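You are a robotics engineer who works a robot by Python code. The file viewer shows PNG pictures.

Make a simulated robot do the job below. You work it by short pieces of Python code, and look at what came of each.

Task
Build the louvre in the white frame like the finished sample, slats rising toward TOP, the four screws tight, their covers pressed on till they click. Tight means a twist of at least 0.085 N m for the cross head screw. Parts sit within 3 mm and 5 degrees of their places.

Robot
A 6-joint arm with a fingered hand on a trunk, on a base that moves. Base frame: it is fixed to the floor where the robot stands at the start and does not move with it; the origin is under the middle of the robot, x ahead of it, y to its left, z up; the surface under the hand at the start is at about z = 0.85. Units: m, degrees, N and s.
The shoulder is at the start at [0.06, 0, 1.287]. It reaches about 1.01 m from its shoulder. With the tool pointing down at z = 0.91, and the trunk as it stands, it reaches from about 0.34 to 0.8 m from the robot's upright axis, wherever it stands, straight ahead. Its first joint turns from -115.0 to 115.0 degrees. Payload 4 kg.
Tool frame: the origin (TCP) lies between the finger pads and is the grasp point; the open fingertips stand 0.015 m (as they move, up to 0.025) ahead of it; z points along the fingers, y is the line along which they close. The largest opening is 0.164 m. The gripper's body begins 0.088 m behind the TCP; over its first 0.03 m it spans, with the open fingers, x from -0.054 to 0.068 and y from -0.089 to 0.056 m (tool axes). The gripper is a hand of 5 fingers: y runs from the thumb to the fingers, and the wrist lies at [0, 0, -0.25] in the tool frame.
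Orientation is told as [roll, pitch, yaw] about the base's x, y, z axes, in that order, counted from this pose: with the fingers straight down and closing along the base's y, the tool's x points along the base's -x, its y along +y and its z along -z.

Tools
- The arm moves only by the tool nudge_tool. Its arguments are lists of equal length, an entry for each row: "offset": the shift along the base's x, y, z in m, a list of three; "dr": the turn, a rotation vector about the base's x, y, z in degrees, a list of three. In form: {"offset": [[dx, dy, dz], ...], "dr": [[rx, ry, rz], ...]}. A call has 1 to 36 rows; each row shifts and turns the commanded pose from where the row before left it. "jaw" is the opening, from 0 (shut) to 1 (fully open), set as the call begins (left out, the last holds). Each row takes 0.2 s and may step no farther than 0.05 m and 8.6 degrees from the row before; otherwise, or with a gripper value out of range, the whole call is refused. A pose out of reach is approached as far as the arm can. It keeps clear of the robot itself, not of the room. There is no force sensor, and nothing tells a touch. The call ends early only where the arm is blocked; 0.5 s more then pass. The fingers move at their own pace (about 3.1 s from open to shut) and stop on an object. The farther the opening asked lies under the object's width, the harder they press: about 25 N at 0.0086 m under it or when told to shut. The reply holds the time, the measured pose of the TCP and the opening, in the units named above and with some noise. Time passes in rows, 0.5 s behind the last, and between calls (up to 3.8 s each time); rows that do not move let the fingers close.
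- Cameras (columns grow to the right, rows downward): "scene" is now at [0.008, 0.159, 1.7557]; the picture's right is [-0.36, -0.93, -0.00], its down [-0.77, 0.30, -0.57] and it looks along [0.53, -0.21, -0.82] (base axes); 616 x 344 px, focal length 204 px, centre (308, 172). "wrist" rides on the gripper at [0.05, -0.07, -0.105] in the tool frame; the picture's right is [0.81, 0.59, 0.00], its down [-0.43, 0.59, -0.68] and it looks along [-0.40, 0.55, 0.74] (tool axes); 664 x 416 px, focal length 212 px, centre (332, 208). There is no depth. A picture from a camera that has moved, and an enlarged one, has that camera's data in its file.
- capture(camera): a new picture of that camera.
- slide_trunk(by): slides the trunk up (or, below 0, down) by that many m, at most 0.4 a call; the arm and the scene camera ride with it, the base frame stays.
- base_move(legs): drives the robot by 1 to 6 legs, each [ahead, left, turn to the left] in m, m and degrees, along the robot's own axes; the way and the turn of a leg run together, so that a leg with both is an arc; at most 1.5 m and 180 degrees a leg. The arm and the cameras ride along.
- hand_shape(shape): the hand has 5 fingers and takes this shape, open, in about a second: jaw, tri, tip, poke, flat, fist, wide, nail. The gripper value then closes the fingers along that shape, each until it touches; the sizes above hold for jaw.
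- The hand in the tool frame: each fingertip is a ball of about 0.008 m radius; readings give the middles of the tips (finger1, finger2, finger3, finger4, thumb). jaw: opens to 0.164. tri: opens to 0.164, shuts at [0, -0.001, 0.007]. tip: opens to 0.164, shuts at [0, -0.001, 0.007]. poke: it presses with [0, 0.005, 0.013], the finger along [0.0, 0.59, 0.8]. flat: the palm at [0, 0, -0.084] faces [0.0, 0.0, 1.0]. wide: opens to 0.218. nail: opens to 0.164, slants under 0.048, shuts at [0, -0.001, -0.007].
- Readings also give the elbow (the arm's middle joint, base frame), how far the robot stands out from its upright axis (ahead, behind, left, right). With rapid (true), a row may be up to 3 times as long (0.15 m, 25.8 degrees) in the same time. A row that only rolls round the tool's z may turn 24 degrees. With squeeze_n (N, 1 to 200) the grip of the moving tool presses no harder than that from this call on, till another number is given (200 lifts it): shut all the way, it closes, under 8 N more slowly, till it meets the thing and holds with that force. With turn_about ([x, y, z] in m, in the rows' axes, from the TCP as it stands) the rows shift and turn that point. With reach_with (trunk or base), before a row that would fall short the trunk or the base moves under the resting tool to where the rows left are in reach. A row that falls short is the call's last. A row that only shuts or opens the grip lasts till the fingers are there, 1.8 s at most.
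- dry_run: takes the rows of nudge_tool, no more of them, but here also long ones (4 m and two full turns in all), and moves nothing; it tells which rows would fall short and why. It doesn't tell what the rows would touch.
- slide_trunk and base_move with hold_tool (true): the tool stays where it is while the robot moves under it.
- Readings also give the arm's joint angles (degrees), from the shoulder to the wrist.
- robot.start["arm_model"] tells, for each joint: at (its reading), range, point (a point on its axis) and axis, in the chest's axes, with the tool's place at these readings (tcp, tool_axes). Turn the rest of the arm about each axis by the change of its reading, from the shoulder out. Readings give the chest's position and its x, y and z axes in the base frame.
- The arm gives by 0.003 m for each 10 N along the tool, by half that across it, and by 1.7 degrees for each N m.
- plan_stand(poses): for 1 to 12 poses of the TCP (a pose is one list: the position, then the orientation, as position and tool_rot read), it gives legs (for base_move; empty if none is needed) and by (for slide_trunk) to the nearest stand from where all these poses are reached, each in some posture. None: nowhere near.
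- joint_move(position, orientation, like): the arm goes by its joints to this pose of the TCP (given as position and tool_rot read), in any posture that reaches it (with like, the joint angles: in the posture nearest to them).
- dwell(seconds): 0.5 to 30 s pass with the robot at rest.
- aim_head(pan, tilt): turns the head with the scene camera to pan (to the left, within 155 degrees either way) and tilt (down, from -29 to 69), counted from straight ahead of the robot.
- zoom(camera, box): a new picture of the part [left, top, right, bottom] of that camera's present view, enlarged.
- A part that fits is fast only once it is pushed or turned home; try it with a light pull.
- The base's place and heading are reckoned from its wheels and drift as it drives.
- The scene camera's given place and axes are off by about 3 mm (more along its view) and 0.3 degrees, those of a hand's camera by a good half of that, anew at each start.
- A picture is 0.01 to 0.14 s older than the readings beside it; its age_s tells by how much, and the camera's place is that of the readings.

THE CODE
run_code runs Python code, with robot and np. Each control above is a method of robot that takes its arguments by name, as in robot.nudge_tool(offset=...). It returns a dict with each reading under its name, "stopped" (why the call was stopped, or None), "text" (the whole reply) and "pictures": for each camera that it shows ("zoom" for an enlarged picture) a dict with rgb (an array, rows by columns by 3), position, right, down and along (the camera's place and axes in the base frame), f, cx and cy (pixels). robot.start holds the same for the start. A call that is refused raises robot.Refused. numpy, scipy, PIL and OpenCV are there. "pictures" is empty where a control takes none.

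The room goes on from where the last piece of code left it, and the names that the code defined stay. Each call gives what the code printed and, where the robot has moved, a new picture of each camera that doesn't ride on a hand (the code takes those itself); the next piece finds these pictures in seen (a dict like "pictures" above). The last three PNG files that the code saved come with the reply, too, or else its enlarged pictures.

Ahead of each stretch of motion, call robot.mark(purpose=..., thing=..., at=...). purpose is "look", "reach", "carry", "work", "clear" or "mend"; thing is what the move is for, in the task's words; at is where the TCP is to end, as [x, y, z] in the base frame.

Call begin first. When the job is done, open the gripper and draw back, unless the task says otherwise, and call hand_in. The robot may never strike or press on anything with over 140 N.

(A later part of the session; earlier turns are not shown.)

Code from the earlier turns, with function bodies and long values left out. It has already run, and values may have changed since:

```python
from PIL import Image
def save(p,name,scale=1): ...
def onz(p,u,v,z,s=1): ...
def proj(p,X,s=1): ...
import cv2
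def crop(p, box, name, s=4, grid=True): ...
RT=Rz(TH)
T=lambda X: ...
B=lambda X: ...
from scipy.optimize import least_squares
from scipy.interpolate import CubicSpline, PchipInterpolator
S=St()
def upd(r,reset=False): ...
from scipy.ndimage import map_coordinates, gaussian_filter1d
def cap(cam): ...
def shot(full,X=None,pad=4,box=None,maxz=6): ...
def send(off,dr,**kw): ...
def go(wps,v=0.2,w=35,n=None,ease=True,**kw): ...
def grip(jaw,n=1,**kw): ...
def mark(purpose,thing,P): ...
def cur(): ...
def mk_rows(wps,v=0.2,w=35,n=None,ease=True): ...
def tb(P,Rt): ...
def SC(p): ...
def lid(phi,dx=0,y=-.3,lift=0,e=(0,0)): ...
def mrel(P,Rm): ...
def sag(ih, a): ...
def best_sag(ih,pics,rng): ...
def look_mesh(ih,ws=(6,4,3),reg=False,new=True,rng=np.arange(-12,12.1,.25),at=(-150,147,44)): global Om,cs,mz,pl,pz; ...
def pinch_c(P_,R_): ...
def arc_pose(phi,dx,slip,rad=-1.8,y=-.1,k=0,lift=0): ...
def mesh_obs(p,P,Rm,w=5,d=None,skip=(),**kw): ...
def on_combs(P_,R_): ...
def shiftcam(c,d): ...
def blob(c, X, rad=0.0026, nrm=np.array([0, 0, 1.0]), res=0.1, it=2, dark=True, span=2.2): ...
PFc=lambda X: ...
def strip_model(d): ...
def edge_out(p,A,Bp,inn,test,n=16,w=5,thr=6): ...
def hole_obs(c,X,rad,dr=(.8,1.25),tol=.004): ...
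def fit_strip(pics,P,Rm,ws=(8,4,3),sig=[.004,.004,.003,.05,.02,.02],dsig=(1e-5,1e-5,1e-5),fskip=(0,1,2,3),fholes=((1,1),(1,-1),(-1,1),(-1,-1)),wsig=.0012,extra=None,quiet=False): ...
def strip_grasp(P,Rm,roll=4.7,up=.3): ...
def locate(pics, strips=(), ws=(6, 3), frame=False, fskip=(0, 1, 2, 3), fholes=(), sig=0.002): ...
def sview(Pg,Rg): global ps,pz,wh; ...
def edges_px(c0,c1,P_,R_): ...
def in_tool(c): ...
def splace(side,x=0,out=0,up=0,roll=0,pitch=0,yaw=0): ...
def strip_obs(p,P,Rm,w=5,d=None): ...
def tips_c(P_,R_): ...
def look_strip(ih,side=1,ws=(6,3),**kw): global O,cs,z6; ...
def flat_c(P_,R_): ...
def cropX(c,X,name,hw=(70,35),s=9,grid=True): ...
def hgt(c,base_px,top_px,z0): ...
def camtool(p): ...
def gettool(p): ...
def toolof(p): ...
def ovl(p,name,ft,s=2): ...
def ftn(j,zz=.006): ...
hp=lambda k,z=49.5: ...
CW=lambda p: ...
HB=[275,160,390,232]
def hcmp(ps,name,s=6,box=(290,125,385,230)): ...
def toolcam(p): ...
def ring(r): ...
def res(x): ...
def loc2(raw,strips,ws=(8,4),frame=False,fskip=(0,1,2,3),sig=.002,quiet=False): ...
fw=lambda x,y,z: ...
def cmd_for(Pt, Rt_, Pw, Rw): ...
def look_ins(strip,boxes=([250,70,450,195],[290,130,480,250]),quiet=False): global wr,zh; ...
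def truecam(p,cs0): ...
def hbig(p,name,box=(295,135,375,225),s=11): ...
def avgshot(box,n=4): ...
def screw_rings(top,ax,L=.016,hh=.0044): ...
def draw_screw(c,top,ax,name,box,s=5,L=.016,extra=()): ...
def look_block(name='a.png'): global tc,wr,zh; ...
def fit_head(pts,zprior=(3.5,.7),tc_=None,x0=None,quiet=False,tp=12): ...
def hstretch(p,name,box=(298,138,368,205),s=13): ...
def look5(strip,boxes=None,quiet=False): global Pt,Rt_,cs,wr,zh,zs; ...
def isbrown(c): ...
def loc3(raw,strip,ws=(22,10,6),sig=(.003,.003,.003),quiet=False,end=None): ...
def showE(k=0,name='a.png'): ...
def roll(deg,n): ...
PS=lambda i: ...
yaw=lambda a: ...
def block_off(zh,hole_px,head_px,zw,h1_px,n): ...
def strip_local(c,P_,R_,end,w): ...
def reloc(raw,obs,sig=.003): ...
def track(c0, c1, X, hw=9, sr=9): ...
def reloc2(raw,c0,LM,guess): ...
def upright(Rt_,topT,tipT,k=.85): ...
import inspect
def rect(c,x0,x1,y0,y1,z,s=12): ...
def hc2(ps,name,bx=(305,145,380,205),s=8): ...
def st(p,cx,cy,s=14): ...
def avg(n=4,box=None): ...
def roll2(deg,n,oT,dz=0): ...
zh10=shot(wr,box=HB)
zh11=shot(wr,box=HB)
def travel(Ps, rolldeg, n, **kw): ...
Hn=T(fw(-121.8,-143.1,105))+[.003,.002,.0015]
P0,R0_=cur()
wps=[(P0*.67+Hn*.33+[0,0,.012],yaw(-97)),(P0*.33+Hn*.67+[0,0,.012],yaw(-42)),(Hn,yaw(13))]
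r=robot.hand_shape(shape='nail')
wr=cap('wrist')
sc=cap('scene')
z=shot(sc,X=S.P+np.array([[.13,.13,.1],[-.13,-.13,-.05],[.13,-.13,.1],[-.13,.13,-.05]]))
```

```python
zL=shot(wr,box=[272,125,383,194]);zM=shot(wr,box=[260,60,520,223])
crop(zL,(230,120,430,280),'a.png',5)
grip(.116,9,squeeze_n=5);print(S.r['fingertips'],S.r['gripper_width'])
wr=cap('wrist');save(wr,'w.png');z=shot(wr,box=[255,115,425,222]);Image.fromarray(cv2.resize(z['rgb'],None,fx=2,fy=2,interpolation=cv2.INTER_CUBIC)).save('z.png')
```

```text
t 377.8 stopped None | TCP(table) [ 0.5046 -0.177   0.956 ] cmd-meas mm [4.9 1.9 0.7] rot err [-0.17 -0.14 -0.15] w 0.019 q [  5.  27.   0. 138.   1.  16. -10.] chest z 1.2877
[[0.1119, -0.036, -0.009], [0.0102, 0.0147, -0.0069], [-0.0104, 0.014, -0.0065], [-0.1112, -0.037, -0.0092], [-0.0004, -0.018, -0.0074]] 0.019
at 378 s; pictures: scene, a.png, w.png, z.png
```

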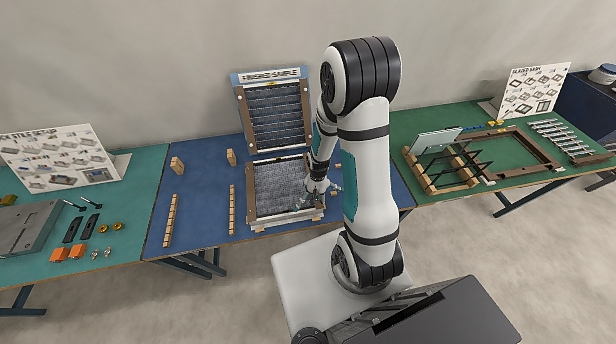

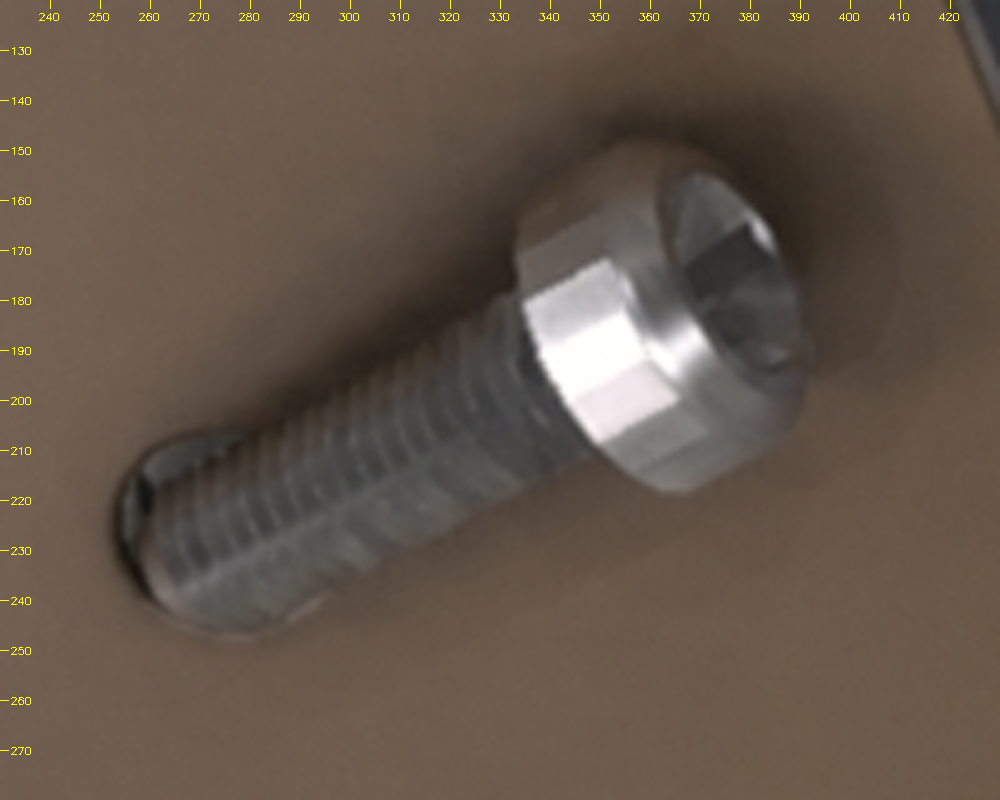

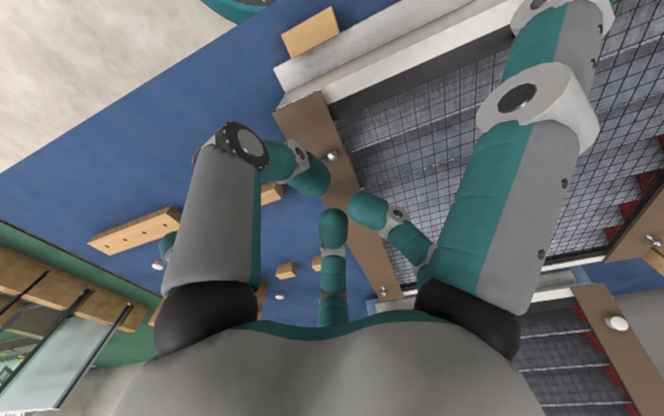

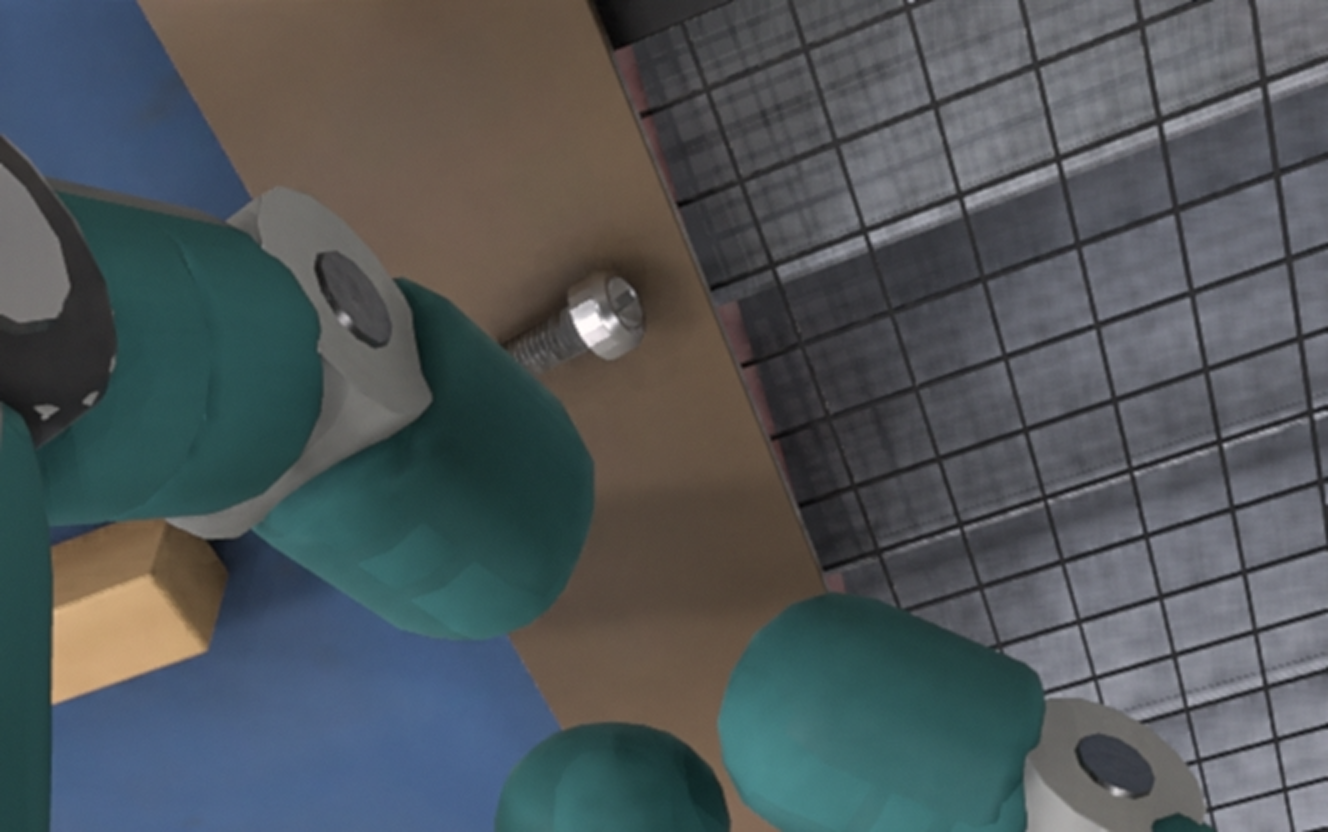

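```python
z=avg(3,[270,150,381,219]);Image.fromarray(cv2.resize(np.clip((z['rgb']/255.)**.7*300,0,255).astype(np.uint8),None,fx=2,fy=2,interpolation=cv2.INTER_CUBIC)).save('a.png')
sc=cap('scene');z=shot(sc,X=S.P+np.array([[.03,.03,.05],[-.03,-.03,-.03]]));Image.fromarray(cv2.resize(z['rgb'],None,fx=2,fy=2,interpolation=cv2.INTER_CUBIC)).save('b.png')
print(robot.start.keys());print({k:v for k,v in robot.start.items() if k not in('pictures','text','arm_model')})
```

```text
dict_keys(['stopped', 'text', 'clock', 'position', 'tool_rot', 'gripper_width', 'shape', 'fingertips', 'joint angles', 'elbow', 'trunk travel left (down, up)', 'robot x, y, heading', 'stands out', 'chest position', 'chest axes', 'head pan, tilt', 'pictures', 'arm_model'])
{'stopped': None, 'clock': 0.0, 'position': [0.33, -0.3588, 1.1402], 'tool_rot': [0.0, -0.1, -0.1], 'gripper_width': 0.164, 'shape': 'jaw', 'fingertips': [[0.0845, -0.0282, 0.0067], [0.0532, 0.0734, 0.0074], [-0.0532, 0.0725, 0.0068], [-0.085, -0.0281, 0.007], [0.0, -0.0898, 0.0065]], 'joint angles': [53.0, 12.6, 0.0, 117.8, 0.0, 49.6, -142.9], 'elbow': [0.1258, -0.0952, 1.6211], 'trunk travel left (down, up)': [-0.815, 0.175], 'robot x, y, heading': [0.0004, 0.0007, -0.3], 'stands out': [0.427, 0.308, 0.308, 0.457], 'chest position': [0.0015, -0.0011, 1.2871], 'chest axes': [[1.0, 0.0, -0.0006], [0.0, 1.0, 0.0003], [0.0006, -0.0003, 1.0]], 'head pan, tilt': [-21.1, 55.2]}
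at 378 s; pictures: a.png, b.png
```

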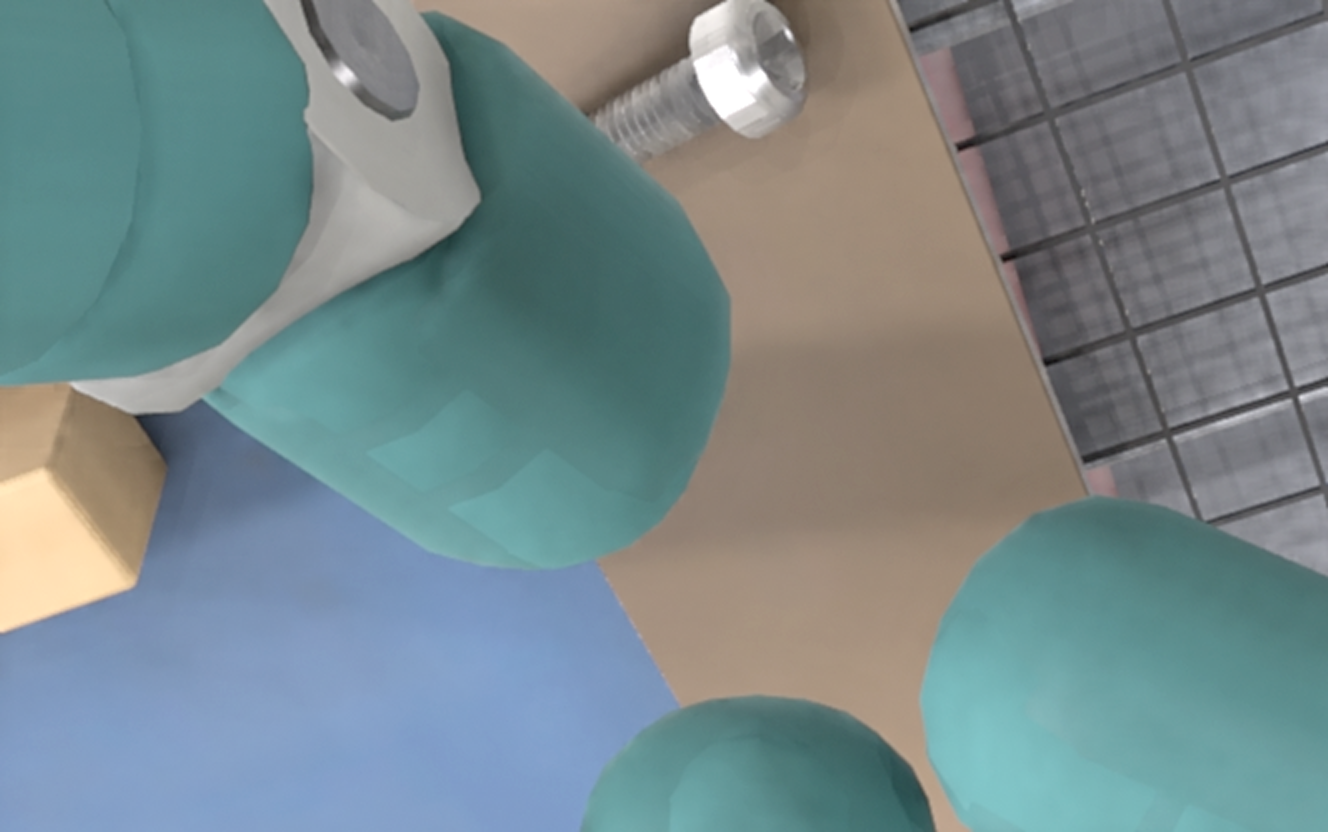

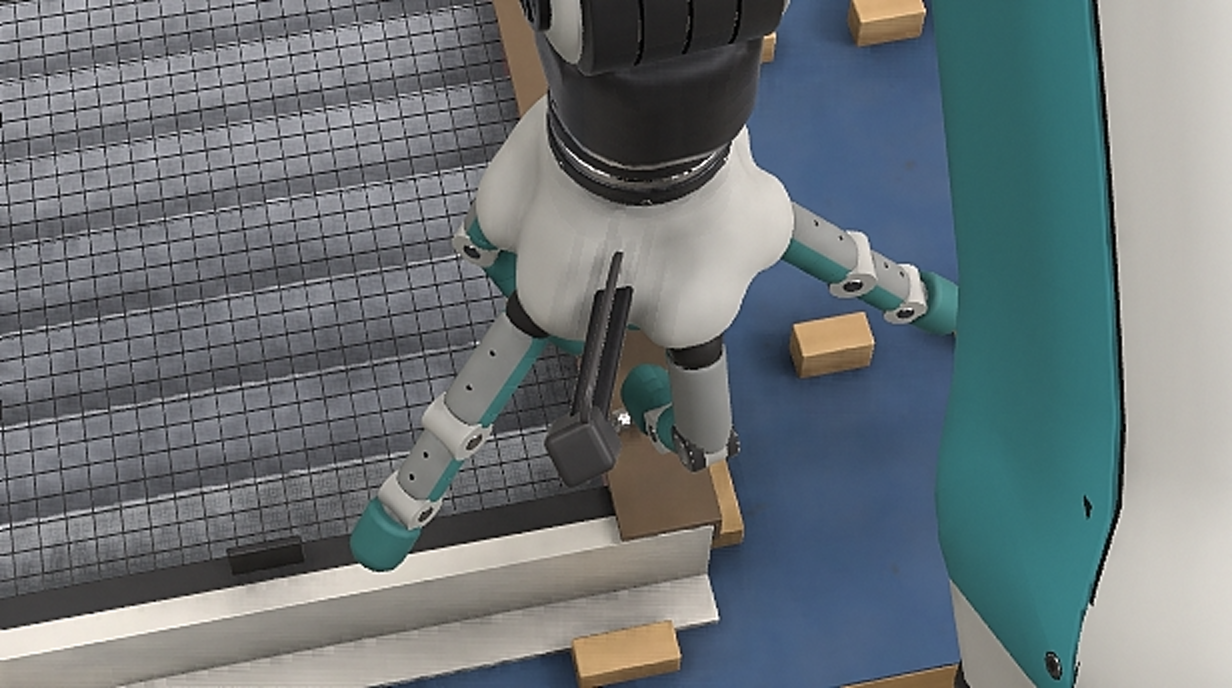

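```python
sc=cap('scene')
for b,n in (([155,140,258,198],'a.png'),([150,190,253,248],'b.png'),([310,140,413,198],'c.png')):
    z=shot(sc,box=b);Image.fromarray(cv2.resize(z['rgb'],None,fx=2,fy=2,interpolation=cv2.INTER_CUBIC)).save(n)
```

```text
at 378 s; pictures: a.png, b.png, c.png
```

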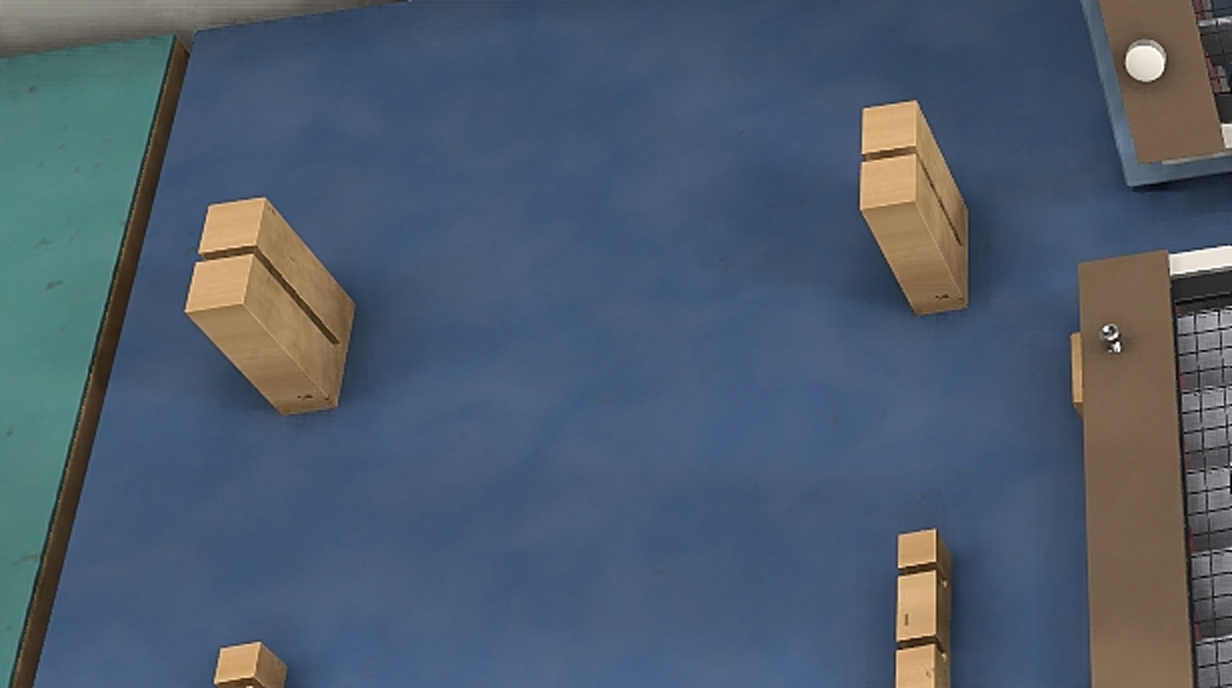

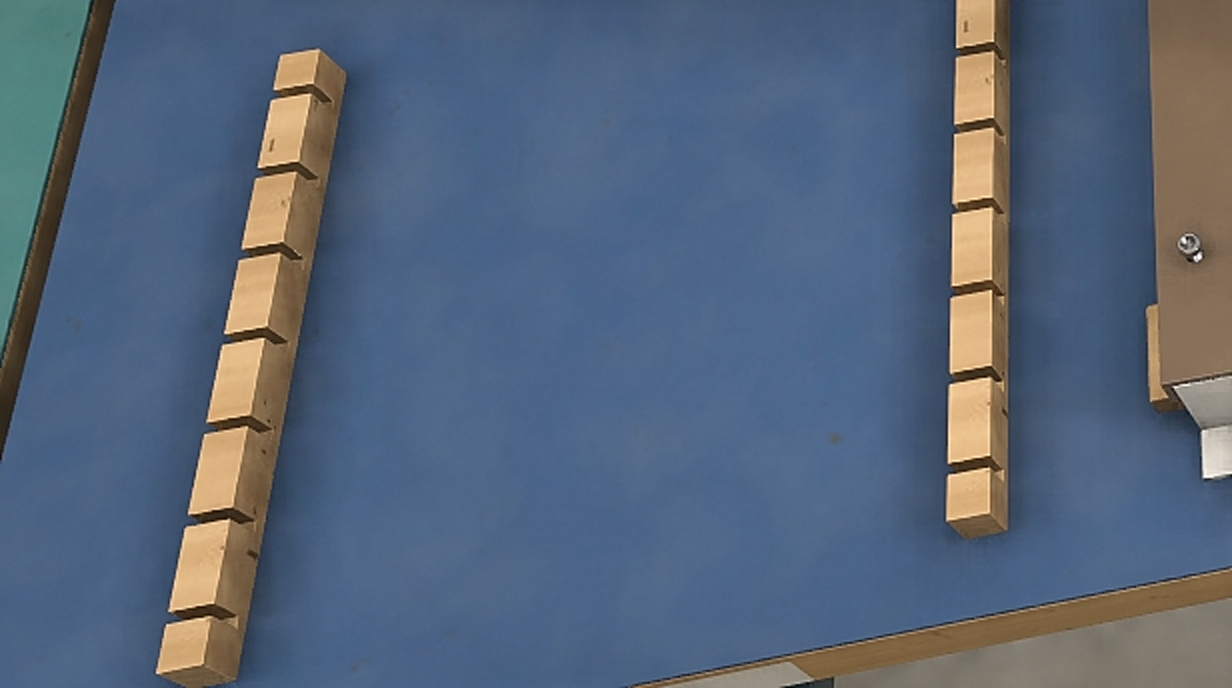

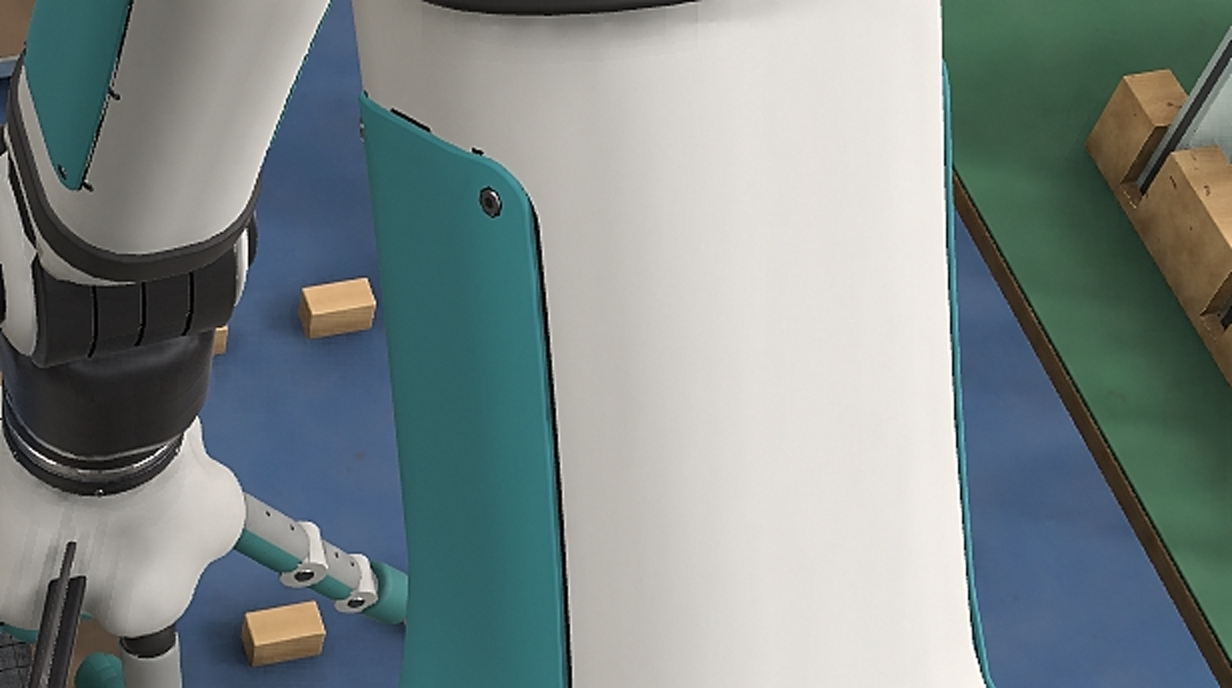

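```python
def avs(full,n,box):
    ps=[shot(full,box=box) for _ in range(n)];p=dict(ps[0]);p['rgb']=np.mean([q['rgb'] for q in ps],0).round().astype(np.uint8);return p
zp=avs(sc,6,[180,135,283,193]);zr=avs(sc,6,[180,185,283,243])
crop(zp,(265,65,355,195),'a.png',8);crop(zr,(280,130,350,260),'b.png',8)
print(type(S.pics),len(S.pics));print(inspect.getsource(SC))
```

```text
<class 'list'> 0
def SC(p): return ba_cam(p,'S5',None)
at 378 s; pictures: a.png, b.png
```

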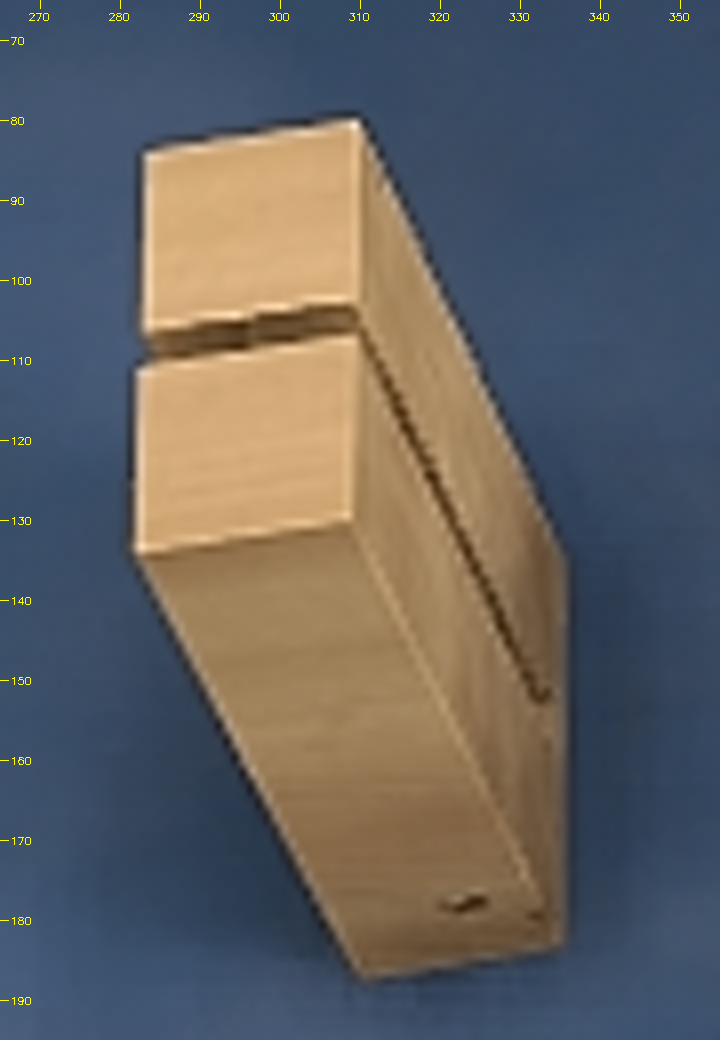

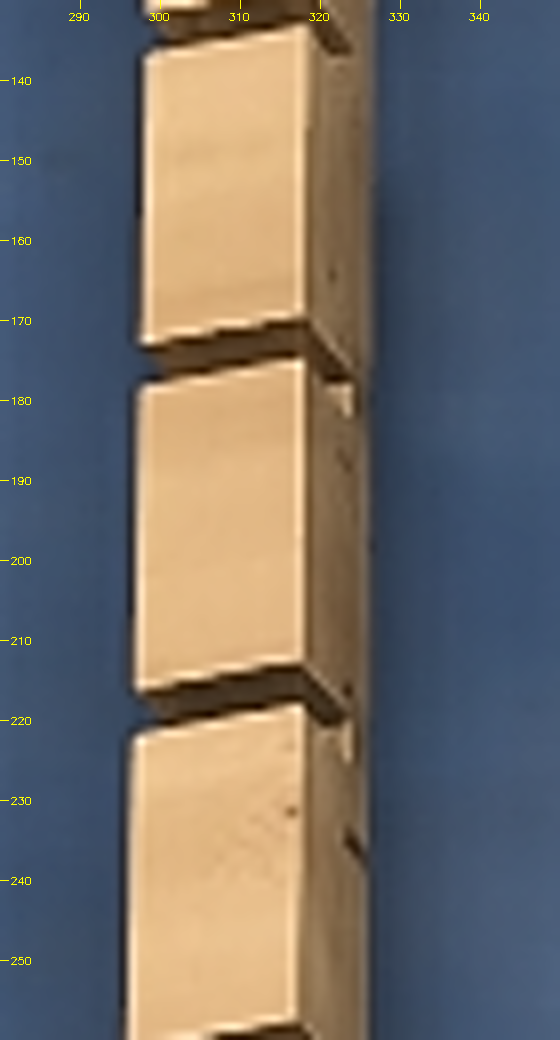

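```python
c=SC(zp)
bl=T(onz(c,310.3,187.8,.85));br=T(onz(c,336,183.3,.85));print(bl,br)
for z in (.93,.94,.95,.96): print(z,T(onz(c,281.7,134.3,z)).round(4),T(onz(c,309.3,130,z)).round(4))
def prof(p,a,b,dirv,L=8):
    a,b,dirv=map(np.array,(a,b,dirv));t=np.linspace(0,1,30)[:,None];s=np.arange(-L,L,.25)
    return s,np.array([map_coordinates(p['rgb'].astype(float).mean(2),((a+(b-a)*t+dirv*k-.5)[:,::-1]).T,order=1).mean() for k in s])
s,v=prof(zp,(287,108.1),(307,105.0),(0,1.));print(np.c_[s,v][::2].round(1).T)
s2,v2=prof(zr,(302,218.2),(315,215.9),(0,1.));print(np.c_[s2,v2][::2].round(1).T)
c2=SC(zr)
for z in (.87,.875,.88): print(z,[T(onz(c2,*q,z)).round(4) for q in ((297,216.3),(318,212.7),(318,217.7),(318,174.7))])
print(T(onz(c2,326.3,236,.85)))
```

```text
[0.8244 0.2232 0.85  ] [0.8248 0.1997 0.85  ]
0.93 [0.8237 0.2234 0.93  ] [0.8237 0.1997 0.93  ]
0.94 [0.8148 0.22   0.94  ] [0.8148 0.1966 0.94  ]
0.95 [0.8059 0.2166 0.95  ] [0.8059 0.1935 0.95  ]
0.96 [0.797  0.2132 0.96  ] [0.797  0.1904 0.96  ]
[[ -8.   -7.5  -7.   -6.5  -6.   -5.5  -5.   -4.5  -4.   -3.5  -3.   -2.5  -2.   -1.5  -1.   -0.5   0.    0.5   1.    1.5   2.    2.5   3.    3.5
    4.    4.5   5.    5.5   6.    6.5   7.    7.5]
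 [174.8 175.9 176.2 175.4 173.7 171.9 170.4 169.5 170.2 176.5 185.5 168.8 117.5  78.4  72.1  75.8  77.9  75.7  71.   81.6 123.6 166.7 179.  174.3
  170.3 168.7 167.2 166.3 166.3 166.4 166.5 166.7]]
[[ -8.   -7.5  -7.   -6.5  -6.   -5.5  -5.   -4.5  -4.   -3.5  -3.   -2.5  -2.   -1.5  -1.   -0.5   0.    0.5   1.    1.5   2.    2.5   3.    3.5
    4.    4.5   5.    5.5   6.    6.5   7.    7.5]
 [181.8 181.7 181.7 181.3 179.6 177.7 177.1 180.5 191.6 189.2 136.5  69.3  43.   43.9  48.1  51.   52.8  52.5  46.7  38.7  54.7 109.6 172.8 199.5
  194.  188.1 187.8 188.8 189.8 190.7 190.4 190.1]]
0.87 [array([0.4954, 0.2247, 0.87  ]), array([0.4951, 0.2089, 0.87  ]), array([0.491 , 0.2089, 0.87  ]), array([0.5267, 0.2091, 0.87  ])]
0.875 [array([0.4931, 0.2231, 0.875 ]), array([0.4928, 0.2074, 0.875 ]), array([0.4887, 0.2074, 0.875 ]), array([0.5242, 0.2076, 0.875 ])]
0.88 [array([0.4908, 0.2215, 0.88  ]), array([0.4905, 0.2059, 0.88  ]), array([0.4865, 0.2059, 0.88  ]), array([0.5217, 0.2061, 0.88  ])]
[0.4838 0.2086 0.85  ]
at 378 s; pictures: none, as the robot has not moved
```

```python
c=CW(zM);P_,R_=toolof(zM);print(PFc(P_),PFc(S.cP),PFc(toolof(zL)[0]))
g=rect(c,-180,-50,-185,-55,44.5,7);Image.fromarray(np.clip((g/255)**.7*300,0,255).astype(np.uint8)).save('b.png')
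G=g.mean(2)
def lines(v):
    from scipy.signal import find_peaks
    from scipy.ndimage import gaussian_filter1d as gf
    d=gf(v,6)-gf(v,1.2);i,_=find_peaks(d,height=d.max()*.3,distance=40);return np.array([k+(d[k-1]-d[k+1])/(2*(d[k-1]-2*d[k]+d[k+1])) for k in i])
print(-180+lines(G[330:520].mean(0))/7);print(-55-lines(G[:540,350:650].mean(1))/7)
crop(zL,(240,190,310,260),'a.png',13)
```

```text
[-122.74 -144.46  104.56] [-118.81 -141.08  106.5 ] [-122.74 -144.46  104.56]
[-175.9428 -156.7254 -137.277  -126.89   -116.5787  -95.7685  -85.3651  -75.048   -64.6339  -54.2288]
[ -65.212   -75.5897  -85.9605  -96.3483 -106.7295 -117.1325]
at 378 s; pictures: b.png, a.png
```

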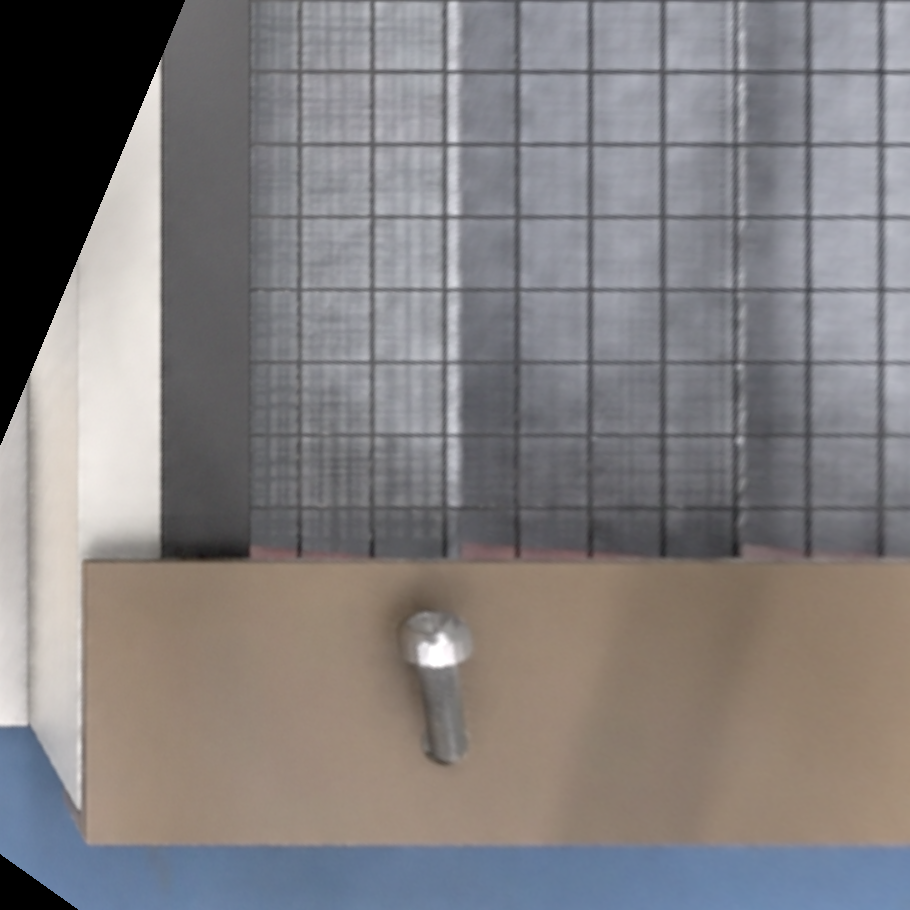

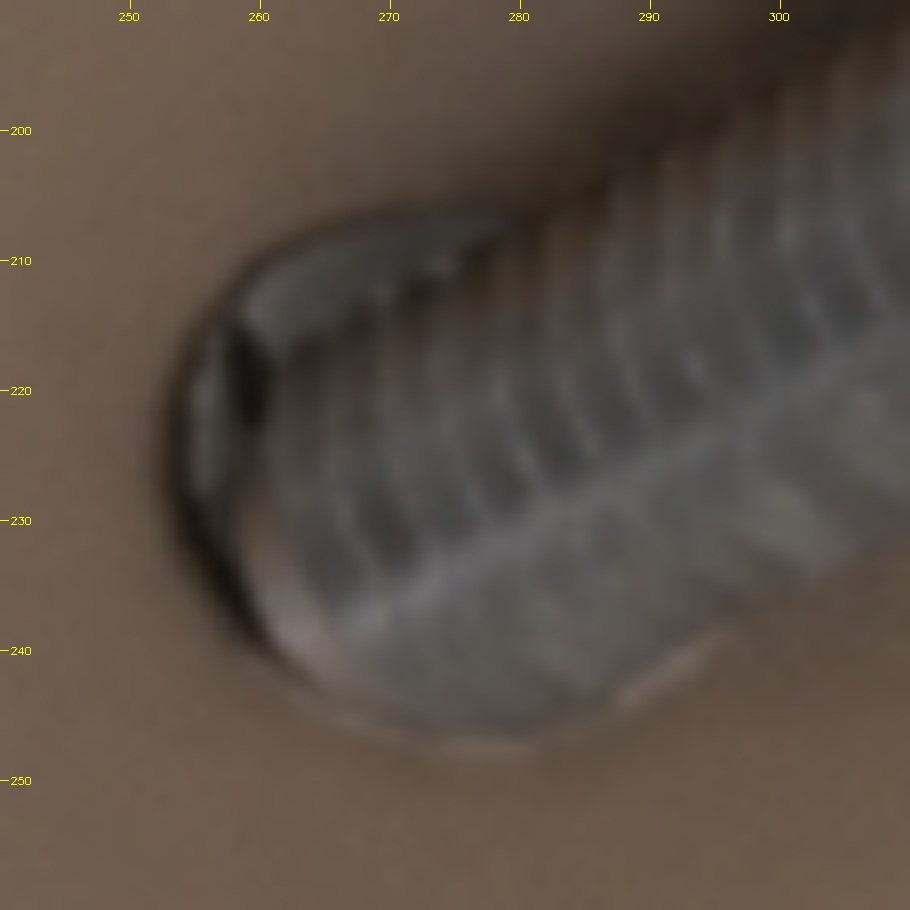

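```python
shN=S.FRm@np.array([.0012,.0013,.00043])
cN=dict(CW(zM));cN['position']=cN['position']+shN;cL=truecam(zL,cN)
zS=fw(-120,-158,49.5)[2]
HN=PFc(onz(cL,276.3,226.5,zS));print('hole',HN)
def pose(x):
    top=fw(*x[:3]);az,el=np.radians(x[3:5]);return top,S.FRm@np.array([np.cos(az)*np.cos(el),np.sin(az)*np.cos(el),np.sin(el)])
def circ(top,ax,d,r,n=360):
    e1=np.cross(ax,[.3,.2,.1]);e1/=np.linalg.norm(e1);e2=np.cross(ax,e1);t=np.linspace(0,2*np.pi,n);return top-ax*d+r*(np.cos(t)[:,None]*e1+np.sin(t)[:,None]*e2)
def dcurve(Q,q):
    j=np.argmin(((Q-q)**2).sum(1));tg=Q[(j+1)%(len(Q)-1)]-Q[j-1];n=np.array([tg[1],-tg[0]]);return (q-Q[j])@n/np.linalg.norm(n)
def dax(c,top,ax,q):
    o=c['position'];d=onz(c,*q,zS)-o;n=np.cross(d,ax);return abs((top-o)@n)/np.linalg.norm(n)
ringp=[(370,154.3),(364.8,163),(366,174),(374,186.5),(385.5,193.7),(390,185),(385,168),(377,157)]
sh_=[(265,216),(280,207.3),(330,179),(300,235),(348,211.3)]
low=[(334,175),(338,191),(350,208.5),(360,216.5),(333,168)]
def res(x):
    top,ax=pose(x);Q=proj(cL,circ(top,ax,0,.00283));Q2=proj(cL,circ(top,ax,.0042,.00445))
    return np.r_[[dcurve(Q,q)/.7 for q in ringp],[dcurve(Q2,q)/.7 for q in low],[(dax(cL,top,ax,q)-.00245)/.00012 for q in sh_],(PFc(top-ax*.0042)[2]-4.45*np.cos(np.radians(x[4]))-49.5)/.15]
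o=least_squares(res,[-122,-140.5,54.7,103,11],diff_step=1e-3);top,ax=pose(o.x);print(o.x.round(2),o.fun.round(1),'tip',PFc(top-ax*.0202))
draw_screw(cL,top,ax,'a.png',(230,120,430,280))
```

```text
hole [-117.6  -158.14   49.5 ]
[-122.28 -140.61   54.73  104.41   12.69] [ 0.1  0.1 -1.5 -0.3 -0.1  0.8  0.5 -0.3  1.3  0.2  1.   0.3  0.3 -0.8 -0.4  0.1 -1.4  0.5 -0.2] tip [-117.38 -159.7    50.29]
at 378 s; pictures: a.png
```

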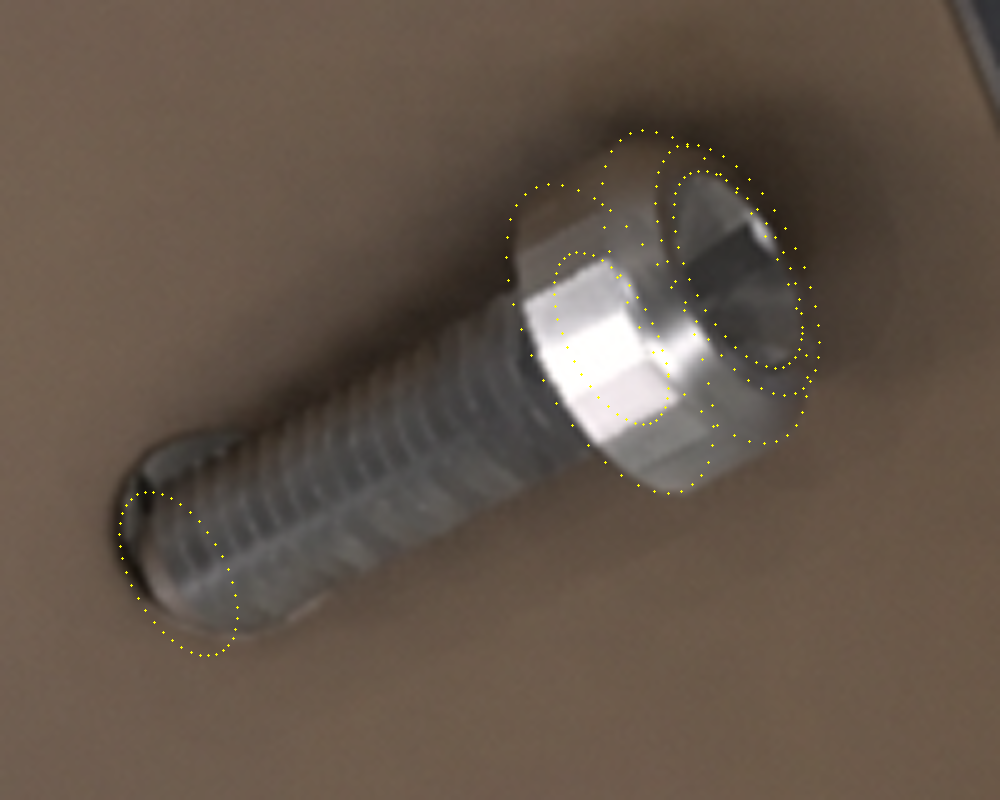

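```python
LMN=[fw(x+1.2,y+1.3,44.5) for x in (-137.28,-126.89,-116.58,-106.2) for y in (-127.5,-117.13,-106.73,-96.35)]
az=np.radians(104.4);eH=np.array([np.cos(az),np.sin(az),0])   # from the hole toward the head, frame axes
RC=np.array([HN[0],HN[1],0])+eH*11.5
P_,R_=toolof(zM);Pt,Rt_=P_+shN,R_;print('true-cmd',T(Pt-S.cP)*1000,np.degrees(np.arctan2(*(RT.T@S.FRm)[[1,0],0])))
r=robot.hand_shape(shape='jaw');upd(r)
Pc,Rc=cmd_for(Pt,Rt_,fw(RC[0],RC[1],73),RT@yaw(32.4))
mark('mend','screw',Pc)
off,dr=mk_rows([(Pc+[0,0,.014],Rc),(Pc,Rc)],n=14)
send(off,dr,jaw=.104,squeeze_n=200);print(S.r['fingertips'],S.r['gripper_width'])
BN=[280,60,480,185];BS=[265,135,395,216]
wr=cap('wrist');zs=[shot(wr,box=BN)];zh=shot(wr,box=BS)
Pt,Rt_=reloc2(zs[0],cN,LMN,shN);print(RC)
save(zs[0],'z.png');Image.fromarray(cv2.resize(zh['rgb'],None,fx=2,fy=2,interpolation=cv2.INTER_CUBIC)).save('a.png')
```

```text
true-cmd [-2.7413 -2.0645 -1.5074] -0.28633329636132365
t 382.1 stopped None | TCP(table) [ 0.5057 -0.1812  0.9239] cmd-meas mm [4.8 2.3 0.8] rot err [-0.29 -0.52  0.04] w 0.0193 q [  6.  33.   0. 136.   1.  12. -29.] chest z 1.2877
[[0.0077, -0.0035, 0.0014], [0.0059, 0.008, 0.0038], [-0.0059, 0.0086, 0.0046], [-0.008, -0.0046, 0.0031], [-0.0005, -0.0146, 0.0048]] 0.0193
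  tracked 2
  TCP frame [-121.6  -148.2    72.56] true-pic [-0.2 -1.   0.2] true-cmd [-3.9 -3.3 -1.9] res [-0.  -0.2  0.   0.2]
[-120.4599 -147.0013    0.    ]
at 382 s; pictures: scene, z.png, a.png
```

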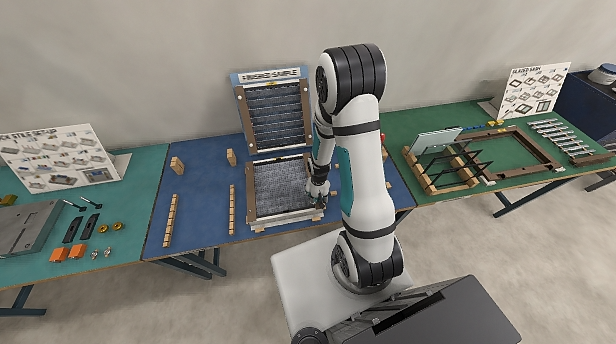

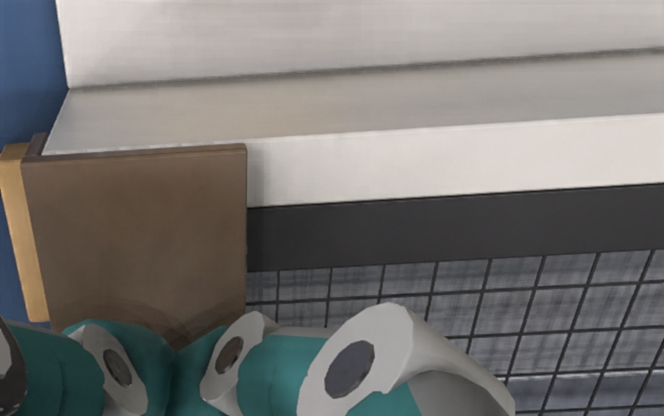

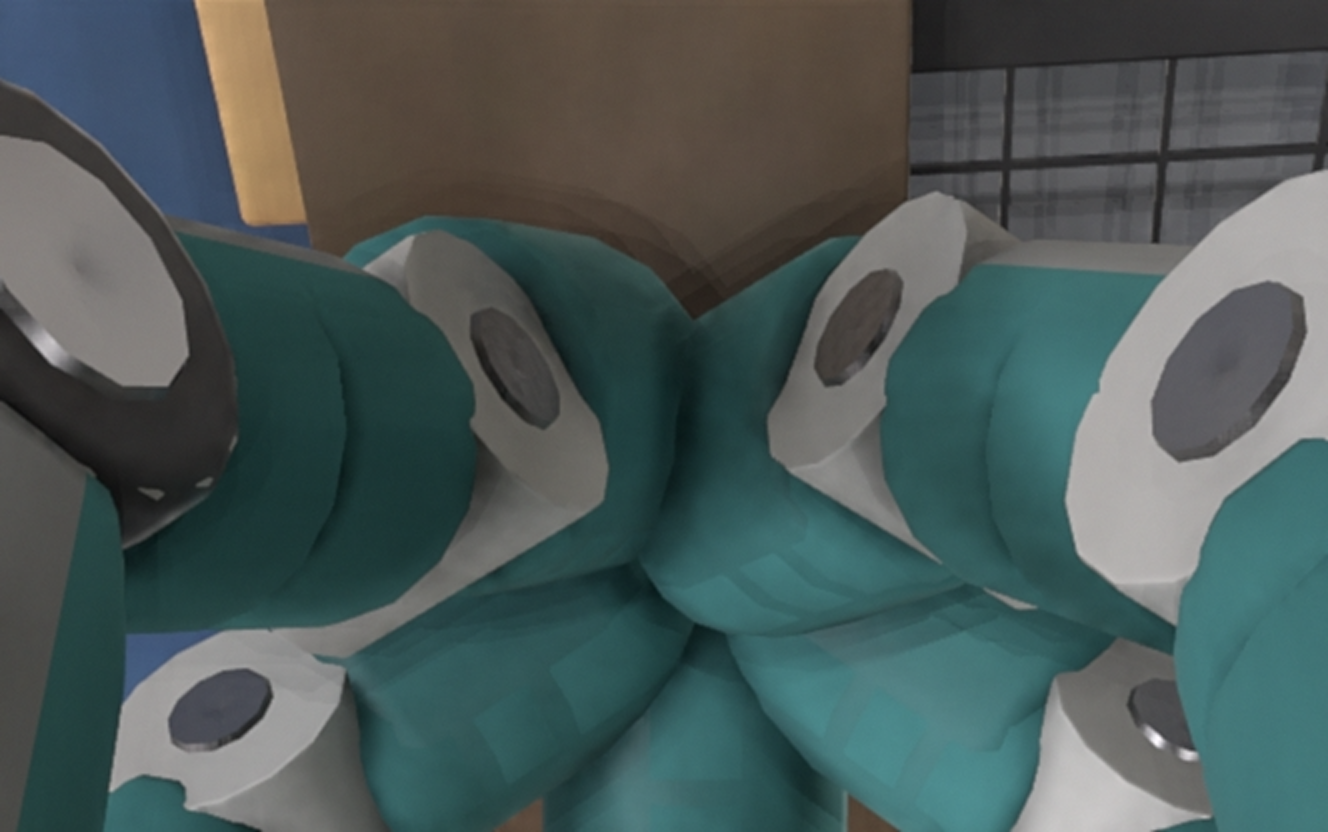

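```python
wr=cap('wrist');zh=shot(wr,box=BS);Image.fromarray(cv2.resize(zh['rgb'],None,fx=2,fy=2,interpolation=cv2.INTER_CUBIC)).save('a.png')
r=robot.dry_run(offset=[[0,0,0]],dr=[[0,0,0]]);F=np.array(r['fingertips at the last pose, as now bent (base frame)']);print(((F-S.P)@S.R*1000).round(1))
print(S.r['text'])
sc=cap('scene');z=shot(sc,X=S.P+np.array([[.03,.03,.05],[-.03,-.03,-.03]]));Image.fromarray(cv2.resize(z['rgb'],None,fx=2,fy=2,interpolation=cv2.INTER_CUBIC)).save('b.png')
```

```text
[[  7.7  -3.4   4. ]
 [  5.4   9.8   4.9]
 [ -5.9   8.3   4.8]
 [ -8.5  -3.6   3.9]
 [ -1.1 -13.5   4.9]]
clock: 382.1
position: [0.4691, -0.2618, 0.9239]
tool_rot: [-0.2, 0.3, -67.2]
gripper_width: 0.0193
shape: jaw
fingertips: [[0.0077, -0.0035, 0.0014], [0.0059, 0.008, 0.0038], [-0.0059, 0.0086, 0.0046], [-0.008, -0.0046, 0.0031], [-0.0005, -0.0146, 0.0048]]
joint angles: [5.7, 32.8, 0.0, 135.9, 0.8, 11.5, -29.0]
elbow: [0.3511, -0.2542, 1.5631]
joints allow a turn about the tool's z of: [200.0, -140.0]
trunk travel left (down, up): [-0.815, 0.175]
robot x, y, heading: [0.0703, -0.2336, 0.5]
stands out: [0.459, 0.347, 0.32, 0.318]
chest position: [0.0706, -0.2317, 1.2877]
chest axes: [[1.0, 0.0057, -0.0012], [-0.0057, 1.0, -0.0007], [0.0012, 0.0007, 1.0]]
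head pan, tilt: [-21.1, 55.2]
at 382 s; pictures: scene, a.png, b.png
```

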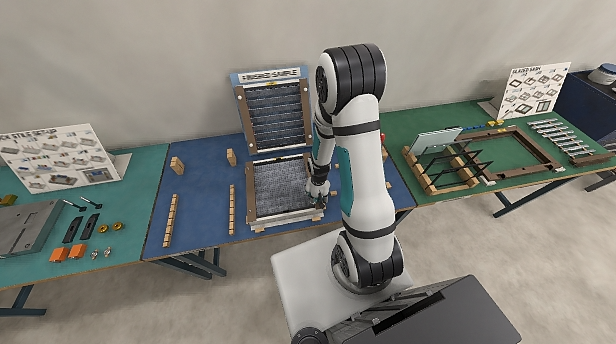

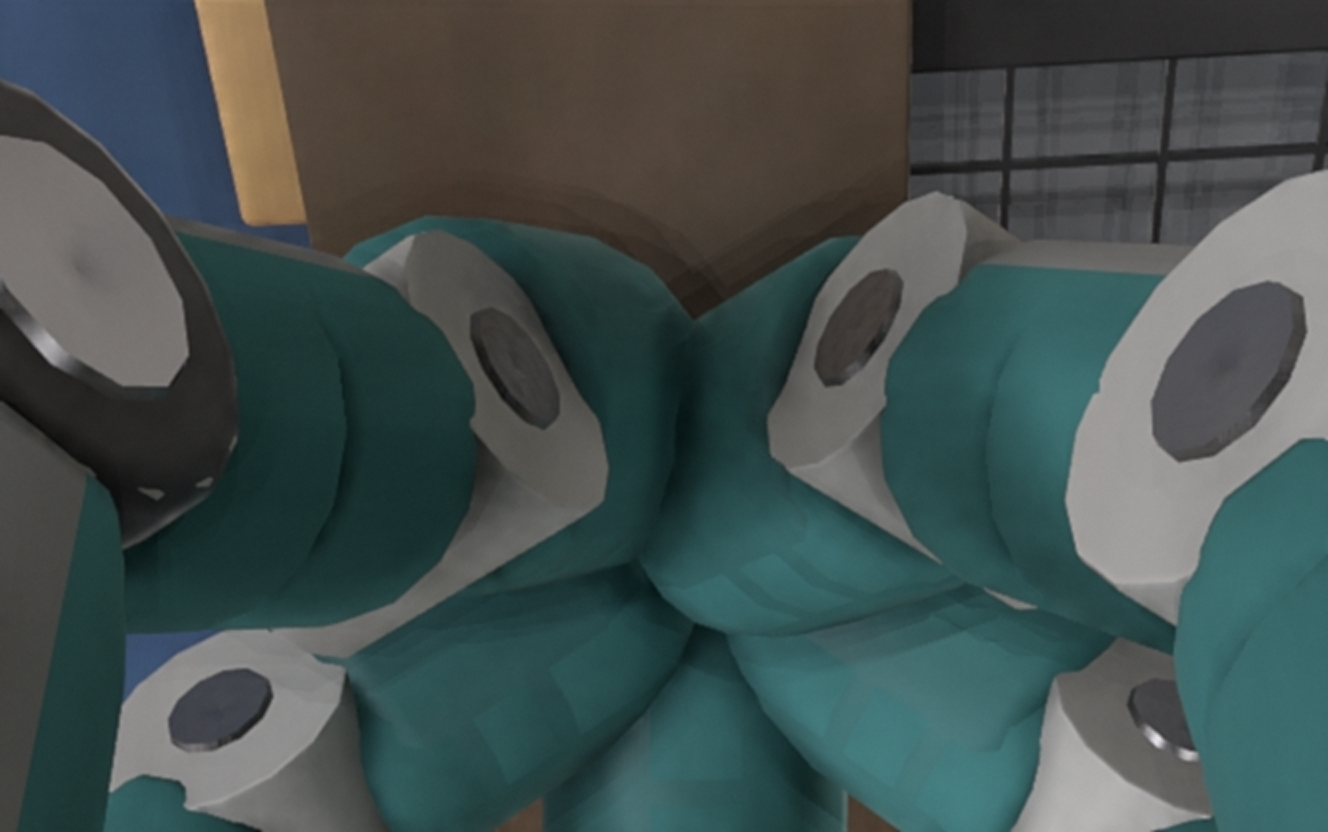

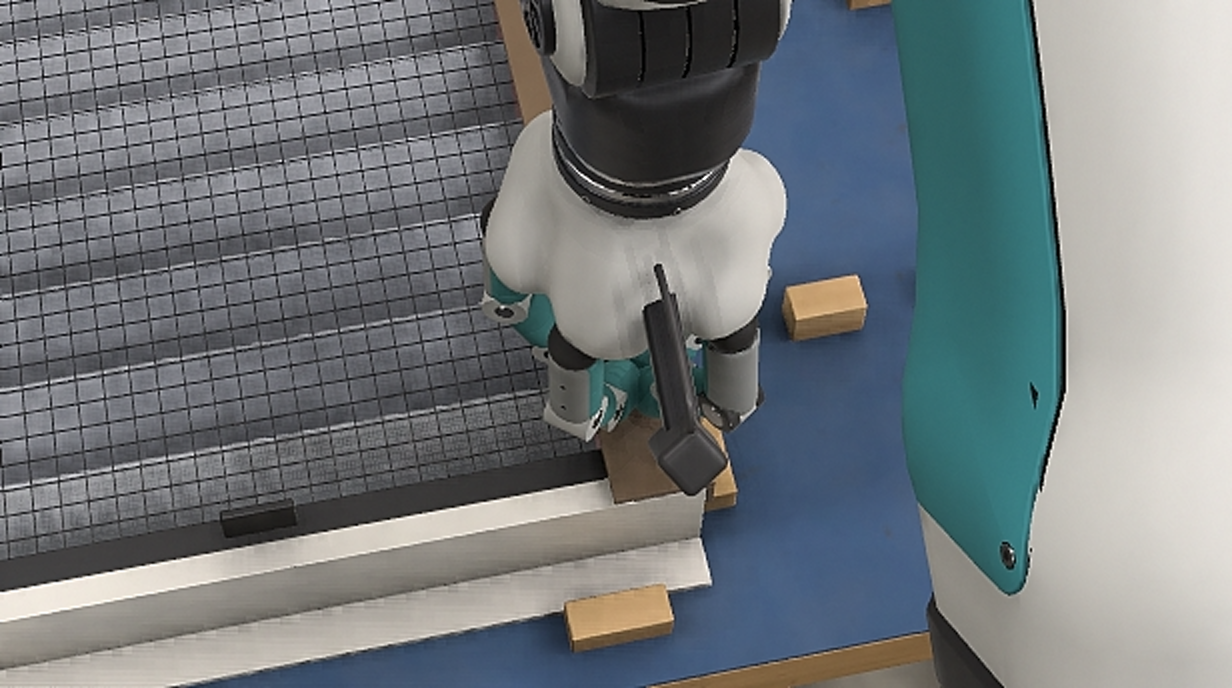

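```python
grip(.104,2,squeeze_n=1.5);F=np.array(S.r['fingertips'])*1000;print(F,np.hypot(F[:,0],F[:,1]).round(1))
wr=cap('wrist');zh=shot(wr,box=BS);Image.fromarray(cv2.resize(zh['rgb'],None,fx=2,fy=2,interpolation=cv2.INTER_CUBIC)).save('a.png')
```

```text
t 382.8 stopped None | TCP(table) [ 0.5057 -0.1811  0.9239] cmd-meas mm [4.9 2.2 0.8] rot err [-0.2  -0.47  0.04] w 0.0158 q [  6.  33.   0. 136.   1.  12. -29.] chest z 1.2877
[[ 15.3  -4.4   6.1]
 [  8.7  13.6   6.8]
 [ -9.7  13.1   6.7]
 [-15.6  -5.8   7.2]
 [  0.5 -15.2   6.7]] [15.9 16.1 16.3 16.6 15.2]
at 383 s; pictures: scene, a.png
```

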